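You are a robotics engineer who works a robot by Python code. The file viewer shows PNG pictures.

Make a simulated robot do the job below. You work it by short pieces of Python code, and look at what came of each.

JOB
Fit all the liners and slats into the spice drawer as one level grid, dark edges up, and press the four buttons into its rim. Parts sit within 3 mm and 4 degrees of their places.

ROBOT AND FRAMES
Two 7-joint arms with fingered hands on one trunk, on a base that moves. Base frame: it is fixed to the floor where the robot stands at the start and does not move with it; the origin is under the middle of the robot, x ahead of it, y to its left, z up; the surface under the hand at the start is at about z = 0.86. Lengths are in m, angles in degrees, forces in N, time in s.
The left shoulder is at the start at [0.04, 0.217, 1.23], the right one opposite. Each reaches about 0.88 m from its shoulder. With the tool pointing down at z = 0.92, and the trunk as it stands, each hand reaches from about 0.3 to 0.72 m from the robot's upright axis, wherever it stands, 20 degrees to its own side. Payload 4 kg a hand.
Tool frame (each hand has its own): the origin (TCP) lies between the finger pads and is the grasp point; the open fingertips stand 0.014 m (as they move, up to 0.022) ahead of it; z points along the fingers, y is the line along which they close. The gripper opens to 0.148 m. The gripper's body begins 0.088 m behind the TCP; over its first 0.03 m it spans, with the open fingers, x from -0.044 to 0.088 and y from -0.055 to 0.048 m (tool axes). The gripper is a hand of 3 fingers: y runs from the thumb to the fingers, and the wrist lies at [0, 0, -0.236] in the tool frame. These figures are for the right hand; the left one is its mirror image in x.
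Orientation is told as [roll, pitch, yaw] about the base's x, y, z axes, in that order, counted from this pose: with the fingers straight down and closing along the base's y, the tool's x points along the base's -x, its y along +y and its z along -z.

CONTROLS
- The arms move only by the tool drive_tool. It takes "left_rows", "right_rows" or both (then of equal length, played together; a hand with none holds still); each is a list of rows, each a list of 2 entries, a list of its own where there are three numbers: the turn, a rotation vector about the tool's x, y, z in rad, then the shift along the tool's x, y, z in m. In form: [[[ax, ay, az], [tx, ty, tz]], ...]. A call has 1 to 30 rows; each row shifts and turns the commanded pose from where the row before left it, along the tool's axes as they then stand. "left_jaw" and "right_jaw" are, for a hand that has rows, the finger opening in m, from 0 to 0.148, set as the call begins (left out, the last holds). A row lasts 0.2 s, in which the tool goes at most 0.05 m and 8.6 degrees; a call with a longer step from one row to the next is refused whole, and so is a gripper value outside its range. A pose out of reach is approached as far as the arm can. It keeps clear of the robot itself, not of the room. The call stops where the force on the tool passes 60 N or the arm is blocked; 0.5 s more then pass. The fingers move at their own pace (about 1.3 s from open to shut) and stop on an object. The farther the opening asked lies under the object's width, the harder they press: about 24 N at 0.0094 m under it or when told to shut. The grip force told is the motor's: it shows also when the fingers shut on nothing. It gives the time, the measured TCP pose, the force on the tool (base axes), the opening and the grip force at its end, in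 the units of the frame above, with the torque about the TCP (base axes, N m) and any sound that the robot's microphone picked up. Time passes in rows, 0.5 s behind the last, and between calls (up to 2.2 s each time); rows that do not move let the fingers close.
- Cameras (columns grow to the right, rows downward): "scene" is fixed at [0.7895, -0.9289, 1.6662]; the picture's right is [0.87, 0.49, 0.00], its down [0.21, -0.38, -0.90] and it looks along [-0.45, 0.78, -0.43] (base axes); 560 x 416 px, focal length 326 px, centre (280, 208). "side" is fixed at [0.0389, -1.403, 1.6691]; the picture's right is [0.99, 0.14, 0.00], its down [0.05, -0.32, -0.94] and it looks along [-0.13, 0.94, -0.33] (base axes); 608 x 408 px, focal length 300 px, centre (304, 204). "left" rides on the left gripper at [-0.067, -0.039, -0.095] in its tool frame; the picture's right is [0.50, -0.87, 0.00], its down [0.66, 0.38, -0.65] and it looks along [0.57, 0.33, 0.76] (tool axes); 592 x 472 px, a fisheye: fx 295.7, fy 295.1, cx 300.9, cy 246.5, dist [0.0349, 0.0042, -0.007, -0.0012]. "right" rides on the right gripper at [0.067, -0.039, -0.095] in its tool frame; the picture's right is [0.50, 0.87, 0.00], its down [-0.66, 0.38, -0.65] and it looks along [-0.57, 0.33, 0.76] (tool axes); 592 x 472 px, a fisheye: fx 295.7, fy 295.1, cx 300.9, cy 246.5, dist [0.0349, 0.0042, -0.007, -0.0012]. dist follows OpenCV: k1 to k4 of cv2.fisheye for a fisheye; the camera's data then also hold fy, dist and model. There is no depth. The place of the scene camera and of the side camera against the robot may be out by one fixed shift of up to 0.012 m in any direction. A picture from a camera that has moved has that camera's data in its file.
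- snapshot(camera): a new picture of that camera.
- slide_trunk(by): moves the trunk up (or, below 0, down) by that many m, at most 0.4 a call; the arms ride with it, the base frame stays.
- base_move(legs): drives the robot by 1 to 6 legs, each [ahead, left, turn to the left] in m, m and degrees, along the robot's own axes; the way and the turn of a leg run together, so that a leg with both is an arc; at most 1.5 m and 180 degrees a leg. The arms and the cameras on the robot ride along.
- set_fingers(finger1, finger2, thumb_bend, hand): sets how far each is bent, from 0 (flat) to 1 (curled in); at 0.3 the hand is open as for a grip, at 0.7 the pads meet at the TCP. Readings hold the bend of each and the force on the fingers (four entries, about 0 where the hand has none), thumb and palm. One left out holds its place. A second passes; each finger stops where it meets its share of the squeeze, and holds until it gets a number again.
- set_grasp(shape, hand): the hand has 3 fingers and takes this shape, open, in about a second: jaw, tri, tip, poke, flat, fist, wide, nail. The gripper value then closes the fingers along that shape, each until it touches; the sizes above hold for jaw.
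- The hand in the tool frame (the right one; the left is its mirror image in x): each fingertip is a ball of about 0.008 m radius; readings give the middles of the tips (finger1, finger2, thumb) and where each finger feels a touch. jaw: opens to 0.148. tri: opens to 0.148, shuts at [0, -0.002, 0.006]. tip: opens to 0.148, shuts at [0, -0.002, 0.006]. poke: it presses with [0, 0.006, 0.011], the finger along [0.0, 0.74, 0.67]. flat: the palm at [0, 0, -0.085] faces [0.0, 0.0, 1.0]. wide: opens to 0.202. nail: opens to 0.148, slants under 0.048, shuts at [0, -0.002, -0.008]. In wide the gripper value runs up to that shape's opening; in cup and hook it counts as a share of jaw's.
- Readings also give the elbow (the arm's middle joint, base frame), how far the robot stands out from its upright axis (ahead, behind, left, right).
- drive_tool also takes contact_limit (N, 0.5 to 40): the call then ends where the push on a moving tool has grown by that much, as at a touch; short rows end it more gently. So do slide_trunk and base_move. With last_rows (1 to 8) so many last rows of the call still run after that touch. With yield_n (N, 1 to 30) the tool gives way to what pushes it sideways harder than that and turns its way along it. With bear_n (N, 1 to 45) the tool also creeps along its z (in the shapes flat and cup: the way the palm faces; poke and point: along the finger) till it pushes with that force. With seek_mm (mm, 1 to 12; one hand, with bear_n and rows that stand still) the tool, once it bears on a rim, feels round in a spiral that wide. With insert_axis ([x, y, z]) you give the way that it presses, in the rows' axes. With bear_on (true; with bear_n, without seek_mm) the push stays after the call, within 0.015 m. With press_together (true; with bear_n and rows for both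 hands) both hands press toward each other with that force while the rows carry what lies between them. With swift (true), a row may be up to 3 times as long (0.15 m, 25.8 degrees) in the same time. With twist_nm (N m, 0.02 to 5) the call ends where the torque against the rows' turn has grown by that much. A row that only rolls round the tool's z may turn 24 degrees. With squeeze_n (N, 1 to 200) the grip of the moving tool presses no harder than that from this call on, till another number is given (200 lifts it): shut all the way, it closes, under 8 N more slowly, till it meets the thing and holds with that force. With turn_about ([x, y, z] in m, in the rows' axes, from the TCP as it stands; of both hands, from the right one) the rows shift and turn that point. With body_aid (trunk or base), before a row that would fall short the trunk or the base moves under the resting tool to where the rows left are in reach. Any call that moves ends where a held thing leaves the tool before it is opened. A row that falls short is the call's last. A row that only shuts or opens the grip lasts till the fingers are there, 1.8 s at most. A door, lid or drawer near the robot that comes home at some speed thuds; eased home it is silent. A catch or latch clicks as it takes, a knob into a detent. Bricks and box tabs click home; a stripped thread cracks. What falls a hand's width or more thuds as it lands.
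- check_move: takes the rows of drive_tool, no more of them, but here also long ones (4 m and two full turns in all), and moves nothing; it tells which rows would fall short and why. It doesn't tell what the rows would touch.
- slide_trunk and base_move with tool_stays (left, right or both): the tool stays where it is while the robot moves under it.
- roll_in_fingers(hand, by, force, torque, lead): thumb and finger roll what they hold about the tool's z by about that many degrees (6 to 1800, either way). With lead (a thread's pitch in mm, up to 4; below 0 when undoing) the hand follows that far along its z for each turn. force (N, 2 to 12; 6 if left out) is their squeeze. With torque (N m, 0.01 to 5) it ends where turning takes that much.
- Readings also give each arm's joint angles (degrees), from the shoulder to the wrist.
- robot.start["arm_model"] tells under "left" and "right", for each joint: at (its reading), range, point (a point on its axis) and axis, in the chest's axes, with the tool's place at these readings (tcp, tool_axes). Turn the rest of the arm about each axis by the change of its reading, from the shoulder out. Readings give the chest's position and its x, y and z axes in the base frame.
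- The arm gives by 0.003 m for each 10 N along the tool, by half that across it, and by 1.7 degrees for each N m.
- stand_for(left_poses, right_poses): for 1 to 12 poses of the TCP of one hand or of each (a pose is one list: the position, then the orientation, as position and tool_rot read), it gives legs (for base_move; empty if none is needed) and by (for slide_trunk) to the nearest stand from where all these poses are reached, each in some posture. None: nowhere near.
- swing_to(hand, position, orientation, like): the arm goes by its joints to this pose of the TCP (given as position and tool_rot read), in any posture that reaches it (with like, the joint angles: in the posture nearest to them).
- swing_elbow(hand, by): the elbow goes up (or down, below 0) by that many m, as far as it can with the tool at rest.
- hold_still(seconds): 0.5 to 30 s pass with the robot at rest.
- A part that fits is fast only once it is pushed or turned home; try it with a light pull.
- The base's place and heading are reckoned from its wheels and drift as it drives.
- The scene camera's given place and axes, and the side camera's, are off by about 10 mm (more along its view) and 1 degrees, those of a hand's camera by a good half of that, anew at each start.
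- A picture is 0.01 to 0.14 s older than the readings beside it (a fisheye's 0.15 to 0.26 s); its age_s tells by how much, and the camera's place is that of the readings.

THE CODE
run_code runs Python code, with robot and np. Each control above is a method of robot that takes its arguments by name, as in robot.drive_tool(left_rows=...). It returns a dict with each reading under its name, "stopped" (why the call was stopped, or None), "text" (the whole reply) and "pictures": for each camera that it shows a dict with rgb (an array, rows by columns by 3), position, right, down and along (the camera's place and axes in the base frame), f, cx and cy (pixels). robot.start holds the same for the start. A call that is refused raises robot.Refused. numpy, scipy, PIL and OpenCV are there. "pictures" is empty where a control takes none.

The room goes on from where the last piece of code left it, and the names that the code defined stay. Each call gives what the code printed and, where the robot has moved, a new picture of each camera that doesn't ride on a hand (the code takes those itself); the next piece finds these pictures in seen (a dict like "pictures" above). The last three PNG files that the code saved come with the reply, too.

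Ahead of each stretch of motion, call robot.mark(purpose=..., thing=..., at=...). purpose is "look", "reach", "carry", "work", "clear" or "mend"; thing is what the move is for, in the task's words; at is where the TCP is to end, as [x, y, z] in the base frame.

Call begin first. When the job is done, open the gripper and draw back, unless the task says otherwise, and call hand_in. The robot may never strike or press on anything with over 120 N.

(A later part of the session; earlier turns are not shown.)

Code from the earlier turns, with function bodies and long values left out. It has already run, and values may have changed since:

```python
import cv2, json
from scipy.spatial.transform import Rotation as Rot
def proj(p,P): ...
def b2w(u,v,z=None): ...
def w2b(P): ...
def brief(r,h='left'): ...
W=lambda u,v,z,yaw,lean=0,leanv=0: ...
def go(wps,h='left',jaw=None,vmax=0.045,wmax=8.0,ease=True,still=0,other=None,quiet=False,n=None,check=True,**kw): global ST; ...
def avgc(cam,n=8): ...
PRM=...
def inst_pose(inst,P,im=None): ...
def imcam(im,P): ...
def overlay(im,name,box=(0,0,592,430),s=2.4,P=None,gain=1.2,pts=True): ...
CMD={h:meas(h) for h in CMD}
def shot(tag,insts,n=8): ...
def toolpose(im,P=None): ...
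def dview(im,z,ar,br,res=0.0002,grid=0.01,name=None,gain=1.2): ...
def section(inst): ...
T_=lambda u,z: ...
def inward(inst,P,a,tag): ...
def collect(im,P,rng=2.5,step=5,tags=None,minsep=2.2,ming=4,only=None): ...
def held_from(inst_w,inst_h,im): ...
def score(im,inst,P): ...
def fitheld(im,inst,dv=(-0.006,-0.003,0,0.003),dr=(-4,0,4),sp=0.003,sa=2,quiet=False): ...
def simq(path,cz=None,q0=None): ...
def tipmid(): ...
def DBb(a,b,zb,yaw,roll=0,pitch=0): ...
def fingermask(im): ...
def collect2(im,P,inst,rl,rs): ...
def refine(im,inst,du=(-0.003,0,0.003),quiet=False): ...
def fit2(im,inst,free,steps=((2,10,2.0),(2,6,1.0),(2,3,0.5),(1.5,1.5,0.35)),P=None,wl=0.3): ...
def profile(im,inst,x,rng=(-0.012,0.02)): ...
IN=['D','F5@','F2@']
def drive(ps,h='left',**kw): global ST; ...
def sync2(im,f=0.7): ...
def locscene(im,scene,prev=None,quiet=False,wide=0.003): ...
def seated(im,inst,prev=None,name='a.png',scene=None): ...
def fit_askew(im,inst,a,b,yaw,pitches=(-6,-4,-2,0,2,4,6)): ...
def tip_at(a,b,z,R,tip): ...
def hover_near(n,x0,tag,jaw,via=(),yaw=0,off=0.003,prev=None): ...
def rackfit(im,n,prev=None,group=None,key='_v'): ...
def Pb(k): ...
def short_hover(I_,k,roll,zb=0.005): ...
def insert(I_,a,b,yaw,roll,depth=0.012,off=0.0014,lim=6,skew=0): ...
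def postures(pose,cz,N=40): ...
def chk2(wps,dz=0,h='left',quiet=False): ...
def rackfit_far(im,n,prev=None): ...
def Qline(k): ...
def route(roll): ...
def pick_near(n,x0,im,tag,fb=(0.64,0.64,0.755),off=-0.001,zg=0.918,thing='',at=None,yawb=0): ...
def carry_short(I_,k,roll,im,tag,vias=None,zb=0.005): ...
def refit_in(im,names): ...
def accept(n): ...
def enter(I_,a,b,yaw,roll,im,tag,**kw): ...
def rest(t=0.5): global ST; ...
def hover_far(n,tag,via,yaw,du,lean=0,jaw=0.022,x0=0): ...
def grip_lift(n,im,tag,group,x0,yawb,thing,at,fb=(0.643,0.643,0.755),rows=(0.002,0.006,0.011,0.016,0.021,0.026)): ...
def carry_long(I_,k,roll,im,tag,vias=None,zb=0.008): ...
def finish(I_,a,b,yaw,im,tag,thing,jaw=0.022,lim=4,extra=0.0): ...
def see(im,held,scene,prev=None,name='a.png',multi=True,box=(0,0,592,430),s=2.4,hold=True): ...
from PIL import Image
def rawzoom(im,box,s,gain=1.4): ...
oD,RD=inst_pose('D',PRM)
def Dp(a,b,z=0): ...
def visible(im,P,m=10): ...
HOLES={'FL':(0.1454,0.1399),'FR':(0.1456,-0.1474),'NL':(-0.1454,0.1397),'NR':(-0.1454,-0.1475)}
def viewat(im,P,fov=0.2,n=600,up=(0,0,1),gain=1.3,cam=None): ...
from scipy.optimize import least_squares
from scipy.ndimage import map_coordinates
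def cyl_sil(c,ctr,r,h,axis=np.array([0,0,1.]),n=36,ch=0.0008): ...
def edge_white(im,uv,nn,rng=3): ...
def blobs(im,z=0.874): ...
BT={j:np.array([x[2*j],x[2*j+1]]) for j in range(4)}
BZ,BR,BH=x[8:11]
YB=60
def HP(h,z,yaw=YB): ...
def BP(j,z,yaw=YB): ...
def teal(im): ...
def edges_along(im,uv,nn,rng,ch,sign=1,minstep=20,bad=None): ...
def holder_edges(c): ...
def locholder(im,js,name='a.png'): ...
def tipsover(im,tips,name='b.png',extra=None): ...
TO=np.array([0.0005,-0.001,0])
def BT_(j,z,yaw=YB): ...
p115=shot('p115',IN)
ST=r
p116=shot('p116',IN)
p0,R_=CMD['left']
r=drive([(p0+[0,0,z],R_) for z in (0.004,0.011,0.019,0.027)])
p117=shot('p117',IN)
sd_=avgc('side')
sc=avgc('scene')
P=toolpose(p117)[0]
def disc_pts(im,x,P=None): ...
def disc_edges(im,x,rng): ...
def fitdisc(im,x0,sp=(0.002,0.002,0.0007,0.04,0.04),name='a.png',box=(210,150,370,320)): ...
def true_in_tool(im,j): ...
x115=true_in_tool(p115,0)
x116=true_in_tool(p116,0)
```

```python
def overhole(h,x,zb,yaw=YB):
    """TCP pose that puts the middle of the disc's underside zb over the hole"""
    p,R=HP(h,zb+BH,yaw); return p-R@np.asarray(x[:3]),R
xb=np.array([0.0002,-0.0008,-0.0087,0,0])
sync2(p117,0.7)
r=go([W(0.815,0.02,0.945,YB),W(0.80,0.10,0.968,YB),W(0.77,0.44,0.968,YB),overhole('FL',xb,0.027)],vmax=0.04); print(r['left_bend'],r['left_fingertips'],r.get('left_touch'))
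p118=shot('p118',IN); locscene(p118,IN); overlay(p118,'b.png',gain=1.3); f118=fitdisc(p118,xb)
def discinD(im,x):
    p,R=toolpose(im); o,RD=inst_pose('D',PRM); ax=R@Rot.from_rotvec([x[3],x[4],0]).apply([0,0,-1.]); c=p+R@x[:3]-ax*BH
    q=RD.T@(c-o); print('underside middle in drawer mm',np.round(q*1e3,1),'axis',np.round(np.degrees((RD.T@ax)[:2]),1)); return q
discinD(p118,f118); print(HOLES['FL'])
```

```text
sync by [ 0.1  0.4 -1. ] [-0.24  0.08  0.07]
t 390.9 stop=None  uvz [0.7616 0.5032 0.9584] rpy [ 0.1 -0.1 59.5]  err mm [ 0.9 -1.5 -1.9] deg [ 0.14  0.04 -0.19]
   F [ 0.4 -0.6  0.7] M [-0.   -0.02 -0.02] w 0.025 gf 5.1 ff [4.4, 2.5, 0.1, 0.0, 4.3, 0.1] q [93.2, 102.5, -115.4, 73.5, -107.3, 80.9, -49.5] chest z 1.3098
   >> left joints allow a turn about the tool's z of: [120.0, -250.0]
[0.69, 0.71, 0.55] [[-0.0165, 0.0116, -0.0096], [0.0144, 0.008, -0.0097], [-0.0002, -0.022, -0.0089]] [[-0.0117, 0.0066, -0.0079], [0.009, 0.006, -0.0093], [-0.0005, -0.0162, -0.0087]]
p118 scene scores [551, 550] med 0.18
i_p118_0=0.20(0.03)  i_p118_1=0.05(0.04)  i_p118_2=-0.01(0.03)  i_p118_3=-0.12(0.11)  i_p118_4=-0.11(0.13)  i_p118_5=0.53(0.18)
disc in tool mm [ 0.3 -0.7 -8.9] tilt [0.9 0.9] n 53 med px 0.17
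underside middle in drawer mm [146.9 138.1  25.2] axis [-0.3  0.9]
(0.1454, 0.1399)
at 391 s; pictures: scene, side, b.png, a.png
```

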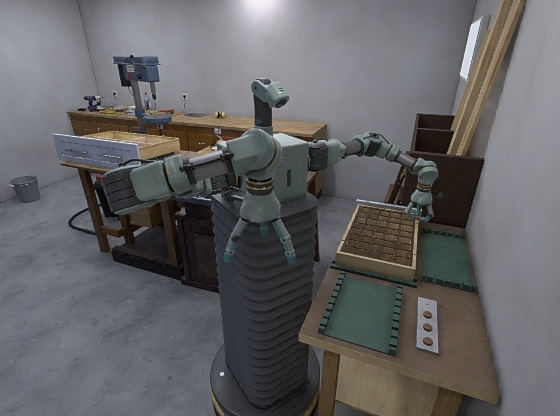

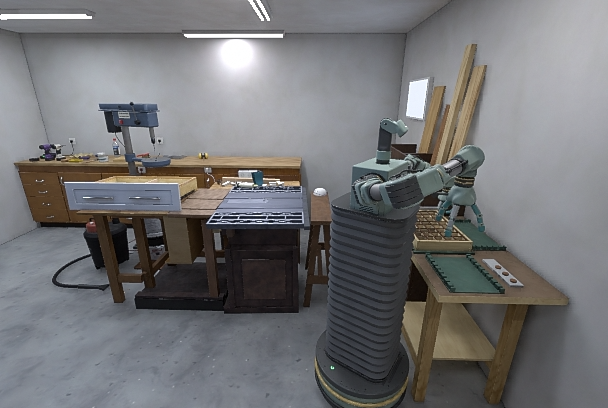

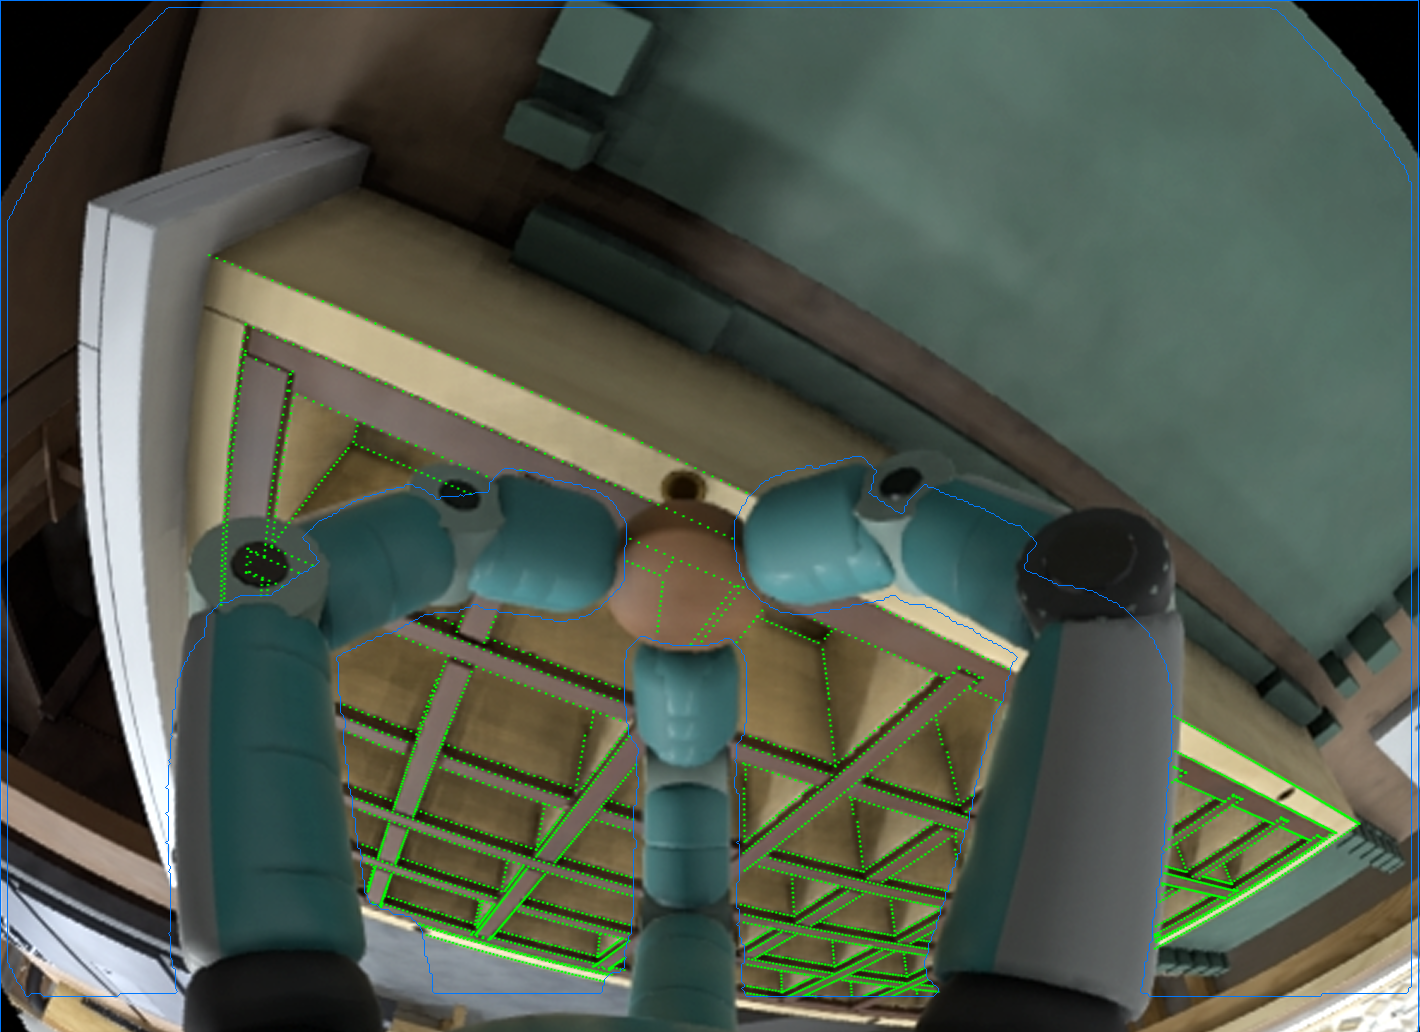

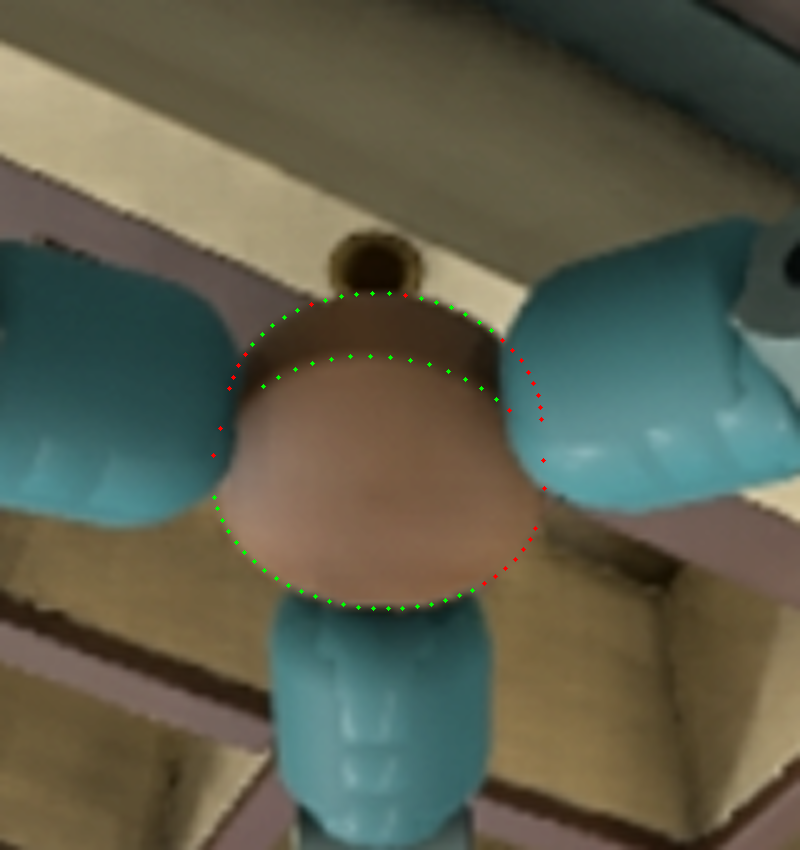

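```python
dview(p118,0,(0.130,0.160),(0.125,0.155),res=0.0001,grid=0.005,name='c.png')
xb=np.r_[f118[:3],0,0]
sync2(p118,1.0)
r=go([overhole('FL',xb,0.018),overhole('FL',xb,0.011)],vmax=0.005,ease=False,contact_limit=3)
p119=shot('p119',IN); locscene(p119,IN,p118); f119=fitdisc(p119,xb); discinD(p119,f119); print(r['left_fingertips'],r.get('left_touch'))
```

```text
sync by [ 1.5 -1.6 -2.1] [ 0.36 -0.01 -0.2 ]
t 392.0 stop=None  uvz [0.7612 0.5047 0.9431] rpy [-0.1  0.2 59.9]  err mm [ 0.5 -0.  -0.9] deg [-0.22  0.01  0.21]
   F [-0.2 -0.6 -1. ] M [ 0.02  0.02 -0.01] w 0.025 gf 4.8 ff [4.9, 2.5, 0.0, 0.1, 4.6, 0.0] q [93.4, 101.8, -118.8, 72.1, -103.9, 77.2, -49.0] chest z 1.3098
   >> left joints allow a turn about the tool's z of: [120.0, -220.0]
p119 scene scores [500, 500, 500] med 0.18
i_p119_0=0.12(0.03)  i_p119_1=0.13(0.04)  i_p119_2=-0.01(0.03)  i_p119_3=0.19(0.12)  i_p119_4=-1.58(0.12)  i_p119_5=3.52(0.17)
disc in tool mm [ 0.2 -0.9 -9.2] tilt [0.7 0.4] n 56 med px 0.20
underside middle in drawer mm [145.6 139.3  13.4] axis [-0.4  0.8]
[[-0.0165, 0.0116, -0.0096], [0.0144, 0.008, -0.0097], [-0.0002, -0.022, -0.0089]] [[-0.0121, 0.007, -0.0093], [0.0088, 0.0041, -0.0088], [0.0001, -0.0167, -0.0092]]
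at 392 s; pictures: scene, side, c.png, a.png
```

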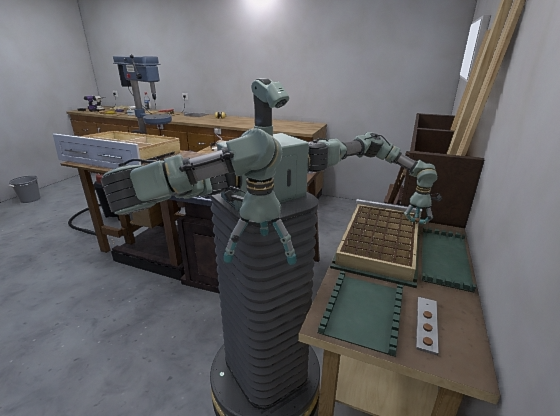

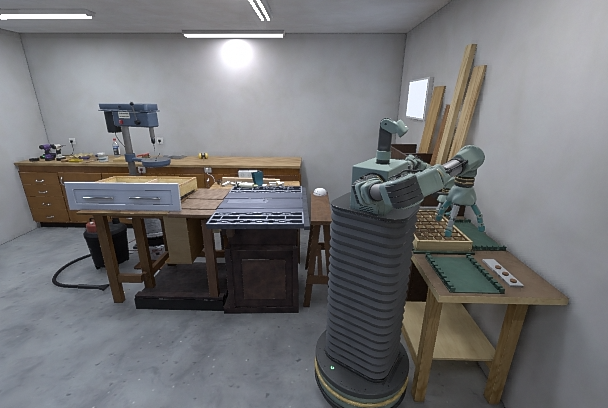

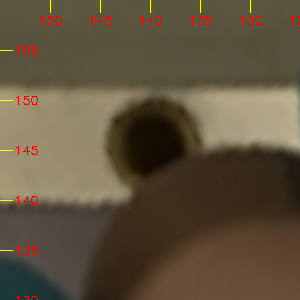

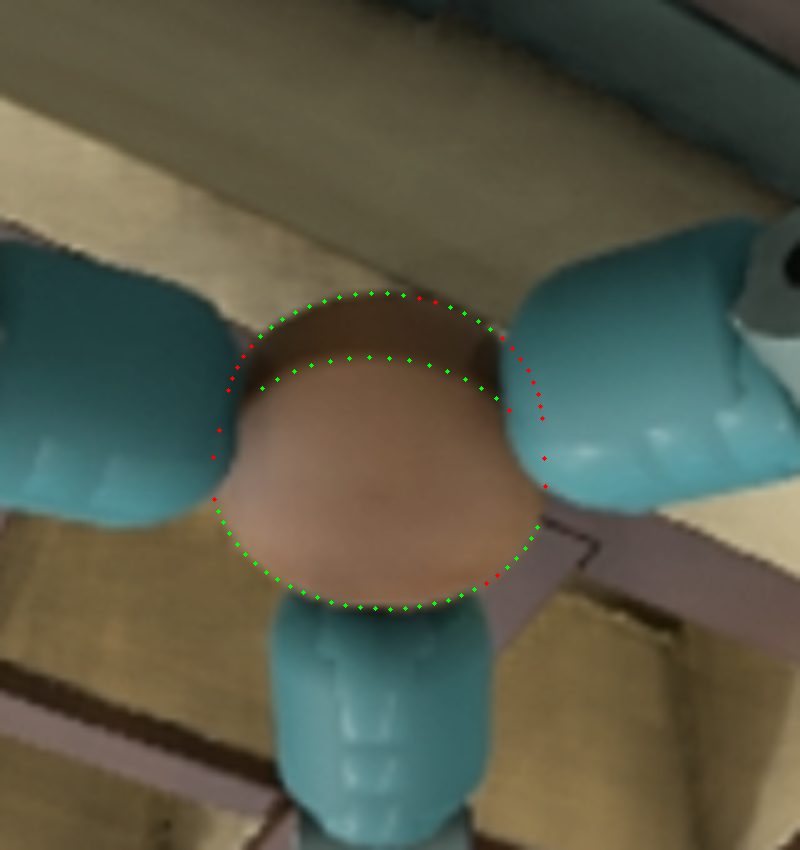

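```python
p,R=CMD['left']; e=discinD(p119,xb)[:2]-np.array(HOLES['FL']); sh=-0.7*(RD@np.r_[e,0])
r=drive([(p+sh+[0,0,-z],R) for z in np.arange(0.002,0.0121,0.002)],contact_limit=5); print(r['left_bend'],r['left_fingertips'],r.get('left_touch'))
p120=shot('p120',IN); locscene(p120,IN,p119); f120=fitdisc(p120,xb,sp=(0.002,0.002,0.002,0.06,0.06)); discinD(p120,f120); discinD(p120,xb)
```

```text
underside middle in drawer mm [145.4 139.4  13.1] axis [0.  0.1]
t 393.6 stop=None  uvz [0.76   0.5052 0.9322] rpy [-0.1  0.2 60. ]  err mm [-0.8  0.1  0.2] deg [-0.22  0.01  0.31]
   F [-2.1 -0.2  0.5] M [0. 0. 0.] w 0.025 gf 5.2 ff [5.2, 3.0, 0.0, 0.0, 4.2, 0.0] q [93.5, 100.7, -121.9, 70.9, -101.1, 74.1, -48.6] chest z 1.3099
   >> left joints allow a turn about the tool's z of: [120.0, -220.0]
[0.69, 0.71, 0.55] [[-0.0165, 0.0116, -0.0096], [0.0144, 0.008, -0.0097], [-0.0002, -0.022, -0.0089]] [[-0.0118, 0.0066, -0.0096], [0.0088, 0.0053, -0.0093], [-0.0012, -0.0165, -0.0091]]
p120 scene scores [462, 462, 462] med 0.19
i_p120_0=0.04(0.04)  i_p120_1=0.06(0.04)  i_p120_2=0.01(0.03)  i_p120_3=0.83(0.12)  i_p120_4=-1.46(0.11)  i_p120_5=1.70(0.16)
disc in tool mm [ 0.4 -0.7 -9.1] tilt [0.4 1.2] n 57 med px 0.16
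underside middle in drawer mm [145.2 139.2   1.3] axis [0.2 1.4]
underside middle in drawer mm [145.3 139.5   1.2] axis [0.  0.2]
at 394 s; pictures: scene, side, a.png
```

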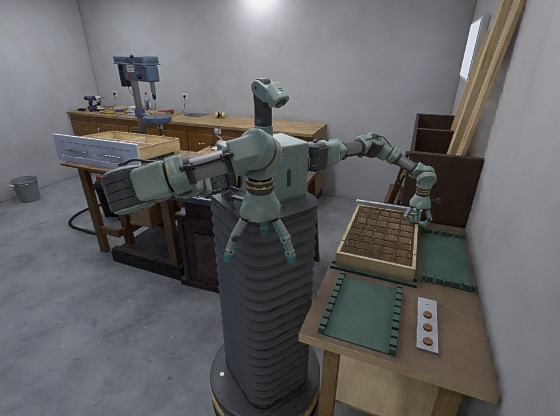

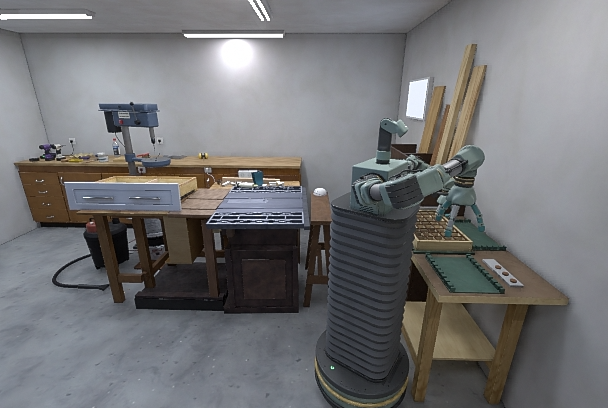

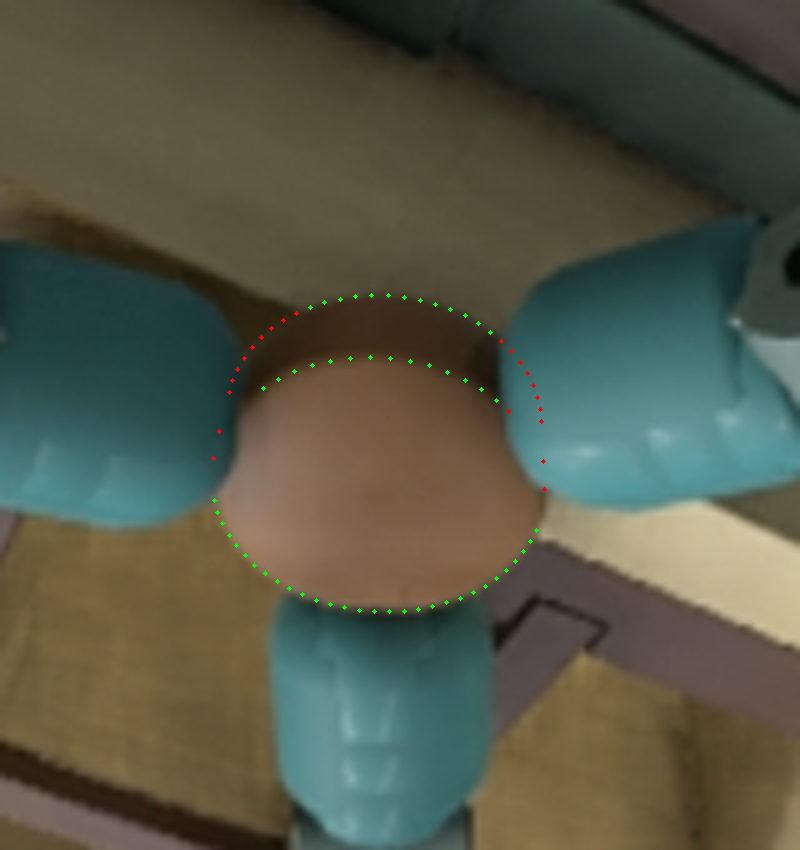

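```python
robot.mark(purpose='work',thing='first button',at=[float(x) for x in HP('FL',0.009)[0]])
p,R=CMD['left']; tgt=HP('FL',0.0135); ctr=tgt[0]-tgt[1]@TO
r=drive([(p,R),(p,R),(p+[0,0,0.005],R),(np.r_[ctr[:2],p[2]+0.011],R),(np.r_[ctr[:2],p[2]+0.0145],R)],left_jaw=0.034,squeeze_n=200); print(r['left_bend'],r['left_fingertips'],r.get('left_touch'))
p121=shot('p121',IN); locscene(p121,IN,p120)
def disc_on(im,h,z0=0.0,name='a.png',sp=(0.0005,0.0005,0.002,0.03,0.03)):
    p,R=toolpose(im); t=R.T@np.array([0,0,1.]); x0=np.r_[R.T@(HP(h,BH+z0)[0]-p),t[1],-t[0]]
    x=fitdisc(im,x0,sp=sp,name=name,box=(210,120,370,290)); discinD(im,x); return x
disc_on(p121,'FL')
```

```text
t 395.6 stop=None  uvz [0.7595 0.5048 0.9461] rpy [-0.1  0.2 59.9]  err mm [-1.1 -0.2 -0.4] deg [-0.22  0.01  0.21]
   F [-0.5  0.1  0.1] M [ 0.03 -0.    0.01] w 0.0341 gf 0.1 ff [0.0, 0.1, 0.0, 0.1, 0.1, 0.0] q [92.6, 101.8, -117.8, 72.0, -103.8, 77.4, -49.2] chest z 1.3099
   >> left joints allow a turn about the tool's z of: [120.0, -220.0]
[0.66, 0.66, 0.54] [[-0.0208, 0.0133, -0.0087], [0.0205, 0.0119, -0.0089], [-0.0002, -0.0253, -0.0084]] None
p121 scene scores [518, 518, 518] med 0.17
i_p121_0=0.05(0.03)  i_p121_1=-0.04(0.04)  i_p121_2=0.00(0.03)  i_p121_3=1.20(0.11)  i_p121_4=-0.83(0.12)  i_p121_5=-0.62(0.16)
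disc in tool mm [ 0.9 -0.3  3.6] tilt [ 1.4 -0.6] n 69 med px 0.17
underside middle in drawer mm [145.4 139.4  -0.7] axis [-1.6  0.4]
at 396 s; pictures: scene, side, a.png
```

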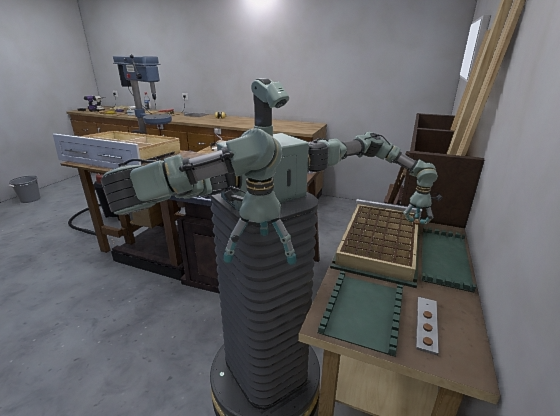

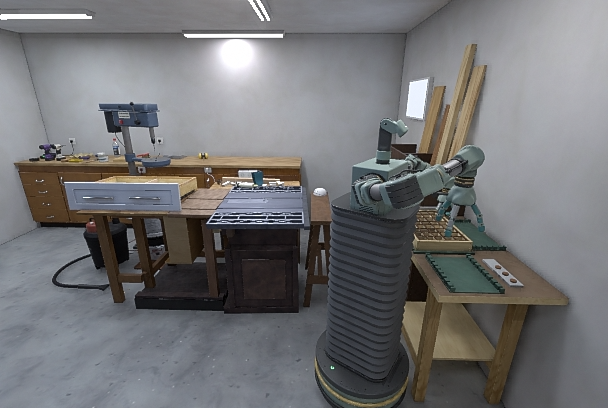

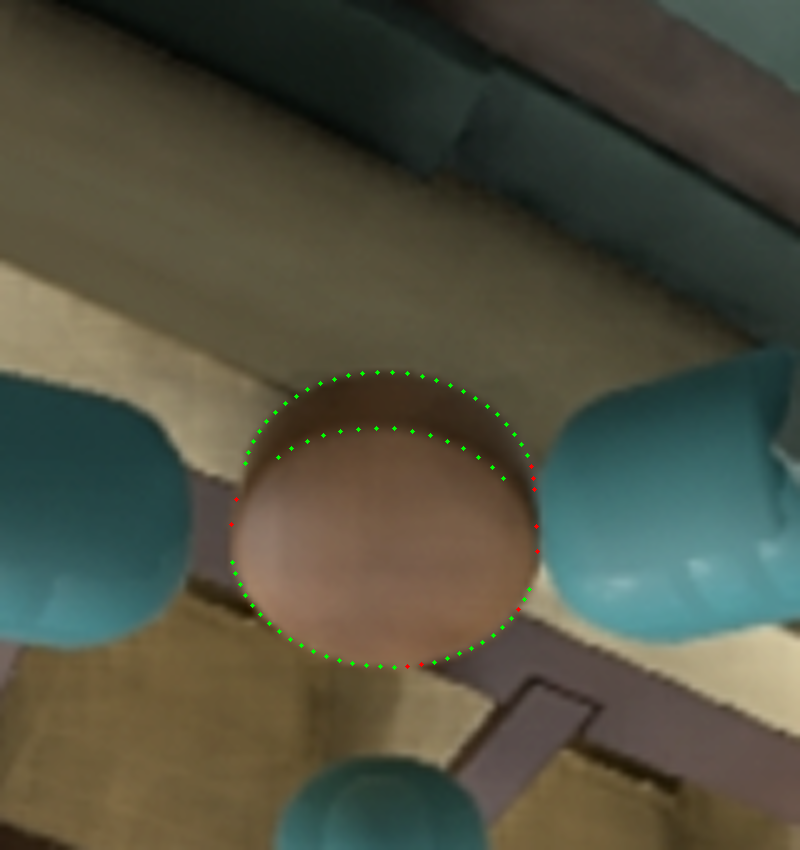

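```python
p,R=CMD['left']
r=drive([(p,R)]*2,left_jaw=0.0); print(r['left_bend'],r['left_fingertips'],r.get('left_touch'))
r=drive([(p-[0,0,z],R) for z in np.arange(0.002,0.0161,0.002)],contact_limit=18); print(r['left_bend'],r['left_fingertips'],r.get('left_touch'))
print(r['text'])
p122=shot('p122',IN); locscene(p122,IN,p121); print(w2b(toolpose(p122)[0])); Image.fromarray(rawzoom(p122,(170,130,430,340),5,1.3)).save('a.png')
```

```text
t 397.8 stop=None  uvz [0.7594 0.5048 0.946 ] rpy [-0.1  0.2 59.9]  err mm [-1.2 -0.2 -0.5] deg [-0.22  0.01  0.21]
   F [ 0.1 -0.5  0.3] M [-0.   -0.04  0.02] w 0.0001 gf 23.7 ff [0.1, 0.0, 0.0, 0.0, 0.0, 0.0] q [92.5, 101.8, -117.8, 72.0, -103.8, 77.5, -49.3] chest z 1.3098
   >> left joints allow a turn about the tool's z of: [120.0, -220.0]
[0.75, 0.75, 0.64] [[-0.0046, 0.0036, -0.0074], [0.006, 0.0015, -0.0086], [0.0003, -0.0054, -0.0089]] None
t 399.7 stop=stopped in row 7 (left hand): the force on the tool changed by as much as was asked; the commanded pose now lies on the row's line, as far along as the tool got  uvz [0.7591 0.506  0.9429] rpy [-0.1  0.2 60. ]  err mm [-1.6  0.9 12.4] deg [-0.22  0.01  0.31]
   F [-1.5  0.3  5. ] M [0.02 0.02 0.  ] w 0.0001 gf 24.0 ff [0.1, 0.1, 0.0, 0.1, 0.0, 0.0] q [92.1, 101.2, -118.6, 71.4, -102.6, 76.3, -49.1] chest z 1.3108
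   >> left joints allow a turn about the tool's z of: [120.0, -220.0]
   >> heard: snap
   >> stopped in row 7 (left hand): the force on the tool changed by as much as was asked; the commanded pose now lies on the row's line, as far along as the tool got
[0.75, 0.75, 0.64] [[-0.0046, 0.0034, -0.0101], [0.006, 0.0015, -0.0086], [0.0003, -0.0054, -0.0089]] None
time_s: 399.7
left_position: [0.6928, 0.5935, 0.9429]
left_tool_rot: [-0.1, 0.2, 66.9]
left_force: [-1.5, 0.1, 5.0]
left_torque: [0.02, 0.02, 0.0]
left_grip_width: 0.0001
left_gripper_force: 24.0
left_shape: nail
left_bend: [0.75, 0.75, 0.64]
left_finger forces: [0.1, 0.1, 0.0, 0.1, 0.0, 0.0]
left_fingertips: [[-0.0046, 0.0034, -0.0101], [0.006, 0.0015, -0.0086], [0.0003, -0.0054, -0.0089]]
left_joint angles: [92.1, 101.2, -118.6, 71.4, -102.6, 76.3, -49.1]
left_elbow: [0.4394, 0.5429, 1.2945]
right_position: [0.4307, -0.3684, 1.2511]
right_tool_rot: [0.0, 0.2, -33.2]
right_force: [-0.9, -0.6, 1.0]
right_torque: [-0.02, 0.0, -0.02]
right_grip_width: 0.1479
right_gripper_force: 0.1
right_shape: jaw
right_bend: [0.3, 0.3, 0.3]
right_finger forces: [0.1, 0.0, 0.1, 0.0, 0.0, 0.0]
right_fingertips: [[0.0704, 0.0405, 0.0059], [-0.0713, 0.041, 0.0061], [0.0004, -0.0822, 0.0058]]
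right_joint angles: [113.3, 50.2, -85.9, 115.5, -113.0, 129.1, 118.2]
right_elbow: [0.209, -0.523, 1.4142]
left joints allow a turn about the tool's z of: [120.0, -220.0]
trunk travel left (down, up): [-0.48, 0.025]
robot x, y, heading: [0.1814, 0.0274, -27.1]
stands out: [0.488, 0.276, 0.836, 0.543]
chest position: [0.1852, 0.0254, 1.3108]
chest axes: [[0.8903, -0.4555, -0.0023], [0.4555, 0.8903, -0.0008], [0.0024, -0.0003, 1.0]]
heard: snap
stopped in row 7 (left hand): the force on the tool changed by as much as was asked; the commanded pose now lies on the row's line, as far along as the tool got
p122 scene scores [452, 452, 452] med 0.20
i_p122_0=0.10(0.04)  i_p122_1=-0.00(0.04)  i_p122_2=0.06(0.03)  i_p122_3=1.01(0.13)  i_p122_4=-1.60(0.13)  i_p122_5=0.83(0.19)
[0.7614 0.5042 0.9431]
at 400 s; pictures: scene, side, a.png
```

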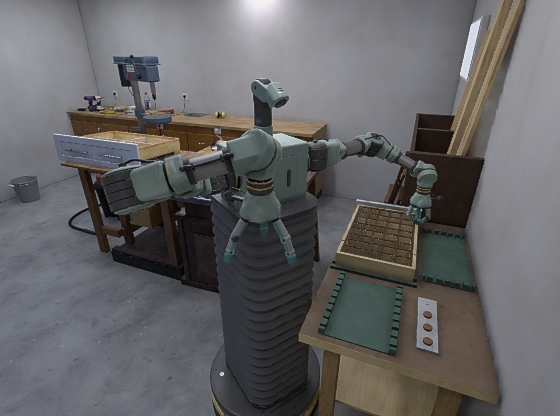

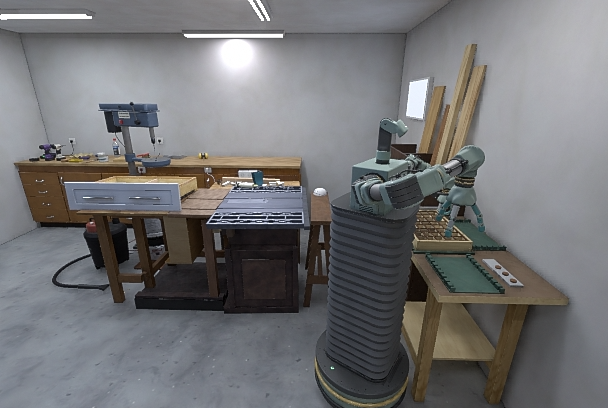

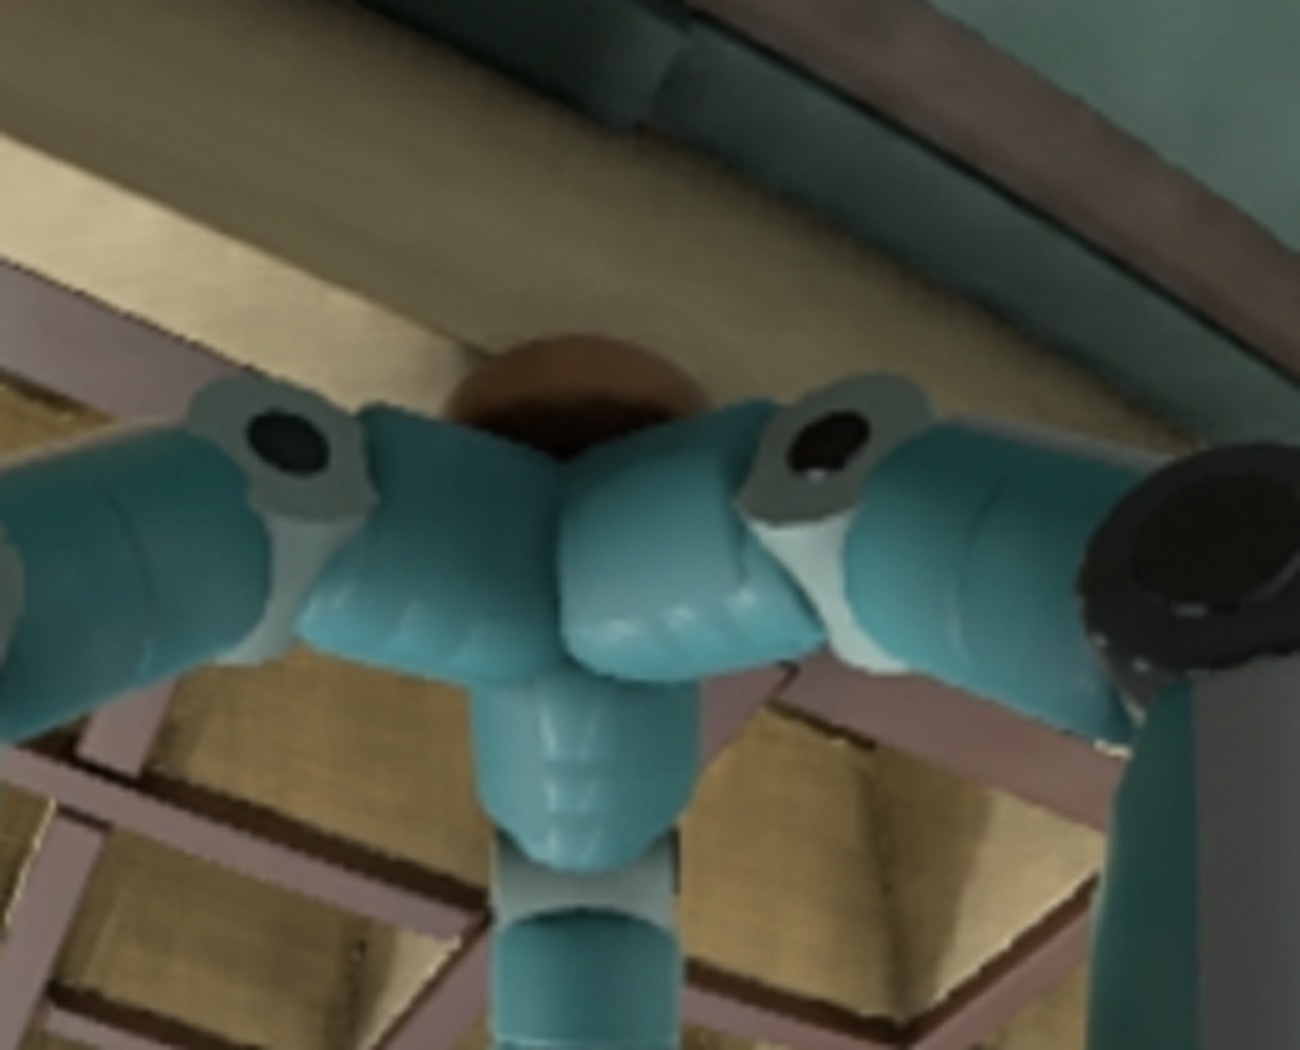

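```python
def to_button(j,tag,thing,via,im=None):
    robot.mark(purpose='reach',thing=thing,at=[float(x) for x in BT_(j,0.872)[0]])
    p,R=CMD['left']
    r=go([(p+[0,0,0.02],R)]+via+[W(BT[j][0]-0.003,BT[j][1]+0.02,0.925,YB),BT_(j,0.900)],jaw=0.038,still=1); print(r['left_fingertips'])
    im=shot(tag,IN); locholder(im,list(range(j,4))); return im
CMD['left']=(toolpose(p122)[0],HP('FL',0)[1])
p123=to_button(1,'p123','second button',[W(0.775,0.40,0.972,YB),W(0.80,0.10,0.968,YB)])
```

```text
t 404.1 stop=None  uvz [ 0.8173 -0.0543  0.902 ] rpy [-0.3  0.4 60. ]  err mm [ 0.8 -1.2  2. ] deg [-0.5  -0.06  0.  ]
   F [ 0.   0.3 -0.8] M [-0.03  0.   -0.01] w 0.0364 gf 0.1 ff [0.0, 0.1, 0.0, 0.0, 0.1, 0.0] q [77.8, 40.4, -104.6, 74.1, -114.9, 77.0, 18.0] chest z 1.3258
   >> left joints allow a turn about the tool's z of: [190.0, -160.0]
[[-0.0229, 0.0123, -0.0075], [0.0235, 0.014, -0.0076], [0.0003, -0.0273, -0.0081]]
n [90, 34, 18, 7] med px 0.13 [ 0.17  0.09 -0.03] [-0.8  0.1  1.7] TCP [ 0.8164 -0.0534  0.9038]
at 404 s; pictures: scene, side, a.png
```

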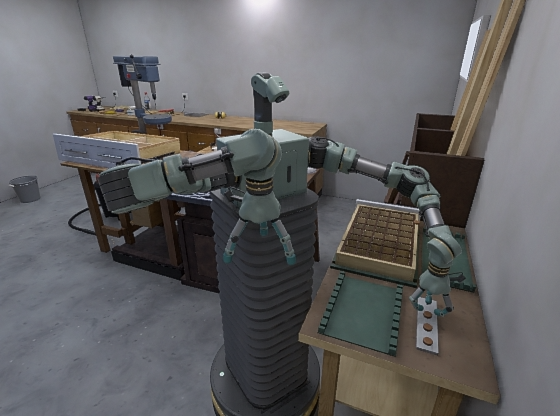

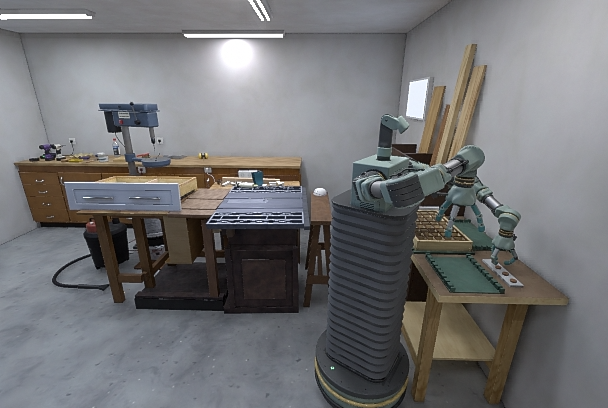

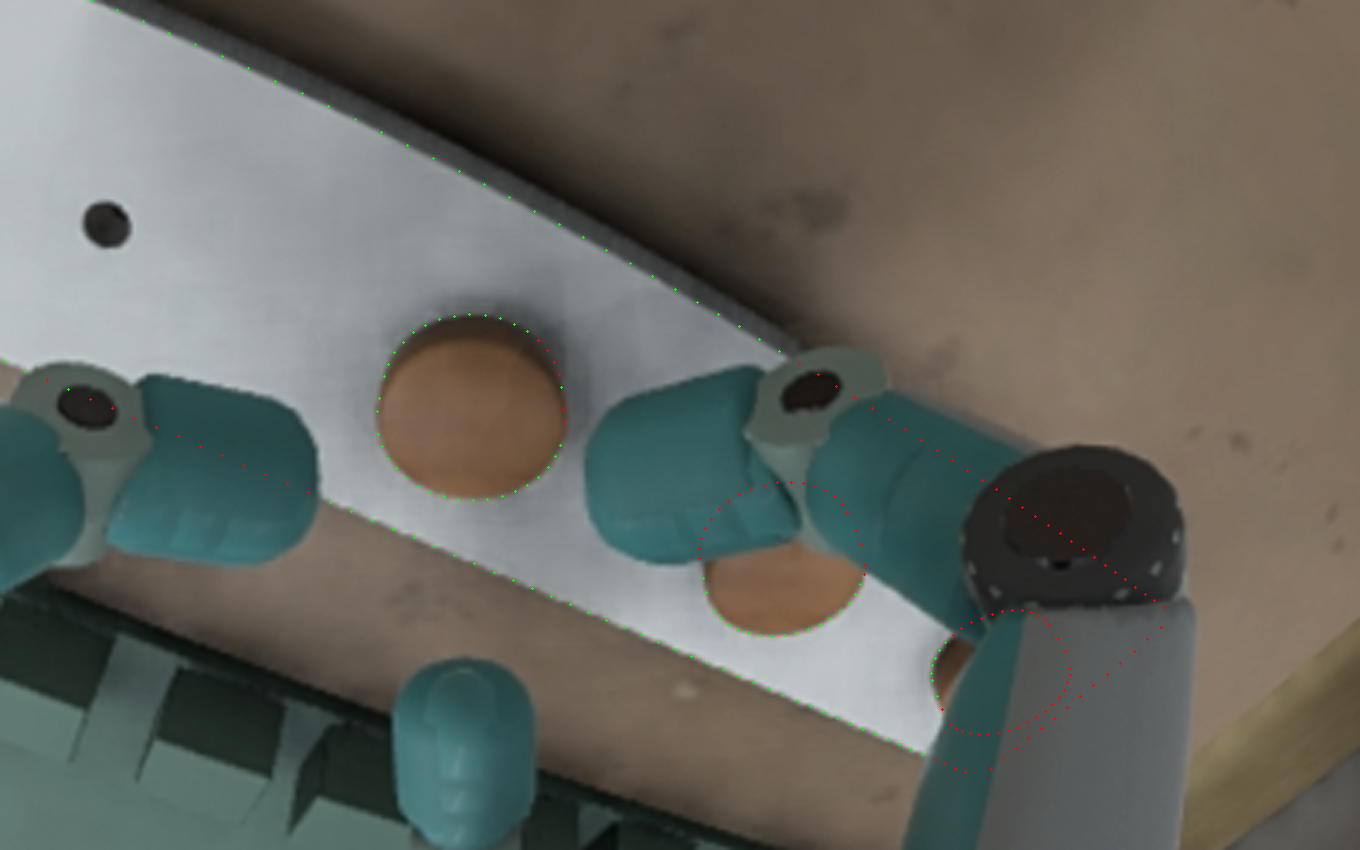

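```python
def pick_button(j,im,tag,thing,h):
    global ST
    sync2(im,0.9)
    r=go([BT_(j,0.876)],vmax=0.008,ease=False)
    r=robot.drive_tool(left_rows=[[[0,0,0],[0,0,0]]]*3,bear_n=3); ST=r; brief(r); print(r['left_fingertips'],r.get('left_touch'))
    if sum(r['left_finger forces'])<1.2: raise RuntimeError('tips not standing')
    r=robot.drive_tool(left_rows=[[[0,0,0],[0,0,0]]]*3,left_jaw=0.0,squeeze_n=5,bear_n=3); ST=r; brief(r); print(r['left_bend'],r['left_fingertips'],r.get('left_touch'))
    if not 0.022<r['left_grip_width']<0.03: raise RuntimeError('grip width odd')
    CMD['left']=(BT_(j,0.8721)[0],CMD['left'][1]); p0,R_=CMD['left']
    robot.mark(purpose='carry',thing=thing,at=[float(x) for x in HP(h,0.0)[0]])
    r=drive([(p0+[0,0,z],R_) for z in (0.004,0.011,0.019,0.027)]); print(r['left_bend'],r['left_fingertips'],r.get('left_touch'))
    im2=shot(tag,IN)
    for i in range(6): PRM['i_%s_%d'%(tag,i)]=PRM['i_%s_%d'%(im['tag'],i)]
    return im2,fitdisc(im2,np.array([0.0002,-0.0008,-0.0087,0,0]))
p124,f124=pick_button(1,p123,'p124','second button','NL')
```

```text
sync by [-0.1 -0.3  3.4] [-0.27  0.   -0.01]
t 405.4 stop=None  uvz [ 0.8167 -0.0515  0.8745] rpy [-0.3  0.4 60. ]  err mm [ 0.2  1.6 -1.5] deg [-0.5  -0.06  0.  ]
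   F [ 0.2  0.5 -0.1] M [-0.02  0.02  0.02] w 0.0364 gf 0.0 ff [0.2, 0.0, 0.0, 0.0, 0.0, 0.0] q [74.5, 39.1, -104.1, 70.9, -114.9, 74.1, 17.6] chest z 1.3258
   >> left joints allow a turn about the tool's z of: [190.0, -180.0]
t 406.3 stop=None  uvz [ 0.8171 -0.0516  0.8713] rpy [-0.3  0.4 60. ]  err mm [ 0.6  1.4 -4.7] deg [-0.5  -0.06  0.  ]
   F [0.4 0.9 0.5] M [ 0.01  0.02 -0.02] w 0.0364 gf 0.0 ff [0.6, 0.5, 0.0, 0.0, 0.0, 0.0] q [74.1, 38.9, -104.0, 70.1, -114.7, 73.8, 17.3] chest z 1.3258
   >> left joints allow a turn about the tool's z of: [190.0, -180.0]
[[-0.0229, 0.0123, -0.0075], [0.0235, 0.014, -0.0076], [0.0003, -0.0273, -0.0081]] [[-0.019, 0.0107, 0.0], [0.0171, 0.0141, 0.0004], None]
Traceback (most recent call last):
  File "code201", line 15, in <module>
    p124,f124=pick_button(1,p123,'p124','second button','NL')
              ~~~~~~~~~~~^^^^^^^^^^^^^^^^^^^^^^^^^^^^^^^^^^^^
  File "code201", line 6, in pick_button
    if sum(r['left_finger forces'])<1.2: raise RuntimeError('tips not standing')
                                         ^^^^^^^^^^^^^^^^^^^^^^^^^^^^^^^^^^^^^^^
RuntimeError: tips not standing
at 406 s; pictures: scene, side
```

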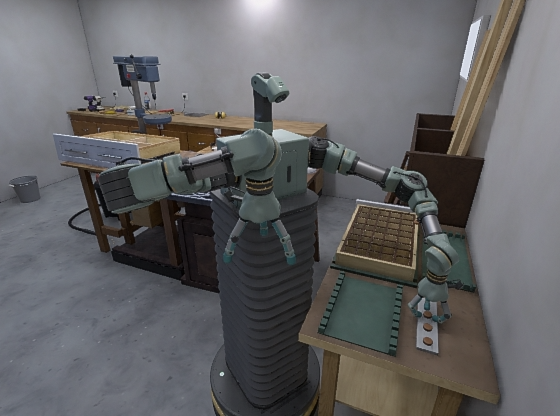

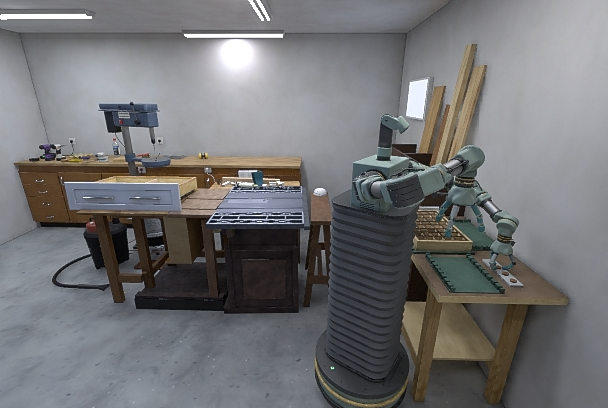

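```python
def grab_button(j,im,tag,thing,h,rows=3):
    global ST
    r=robot.drive_tool(left_rows=[[[0,0,0],[0,0,0]]]*rows,bear_n=3); ST=r; brief(r); print(r['left_fingertips'],r.get('left_touch'))
    if sum(r['left_finger forces'])<1.2: raise RuntimeError('tips not standing')
    r=robot.drive_tool(left_rows=[[[0,0,0],[0,0,0]]]*3,left_jaw=0.0,squeeze_n=5,bear_n=3); ST=r; brief(r); print(r['left_bend'],r['left_fingertips'],r.get('left_touch'))
    if not 0.022<r['left_grip_width']<0.03: raise RuntimeError('grip width odd')
    CMD['left']=(BT_(j,0.8721)[0],CMD['left'][1]); p0,R_=CMD['left']
    robot.mark(purpose='carry',thing=thing,at=[float(x) for x in HP(h,0.0)[0]])
    r=drive([(p0+[0,0,z],R_) for z in (0.004,0.011,0.019,0.027)]); print(r['left_bend'],r['left_fingertips'],r.get('left_touch'))
    im2=shot(tag,IN)
    for i in range(6): PRM['i_%s_%d'%(tag,i)]=PRM['i_%s_%d'%(im['tag'],i)]
    return im2,fitdisc(im2,np.array([0.0002,-0.0008,-0.0087,0,0]))
p124a=shot('p124a',IN)
for i in range(6): PRM['i_p124a_%d'%i]=PRM['i_p123_%d'%i]
locholder(p124a,[1,2,3],name='b.png'); t_=true_in_tool(p124a,1); print(np.round(t_[:3]*1e3,1))
if np.linalg.norm(t_[:2]-TO[:2])<0.003:
    p124,f124=grab_button(1,p123,'p124','second button','NL',rows=3)
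```

```text
n [73, 22, 40, 0] med px 0.15 [0.04 0.29 0.02] [-1.1  0.9  3.3] TCP [ 0.8165 -0.05    0.874 ]
[ 3.2 -2.5 -6.7]
at 406 s; pictures: b.png
```

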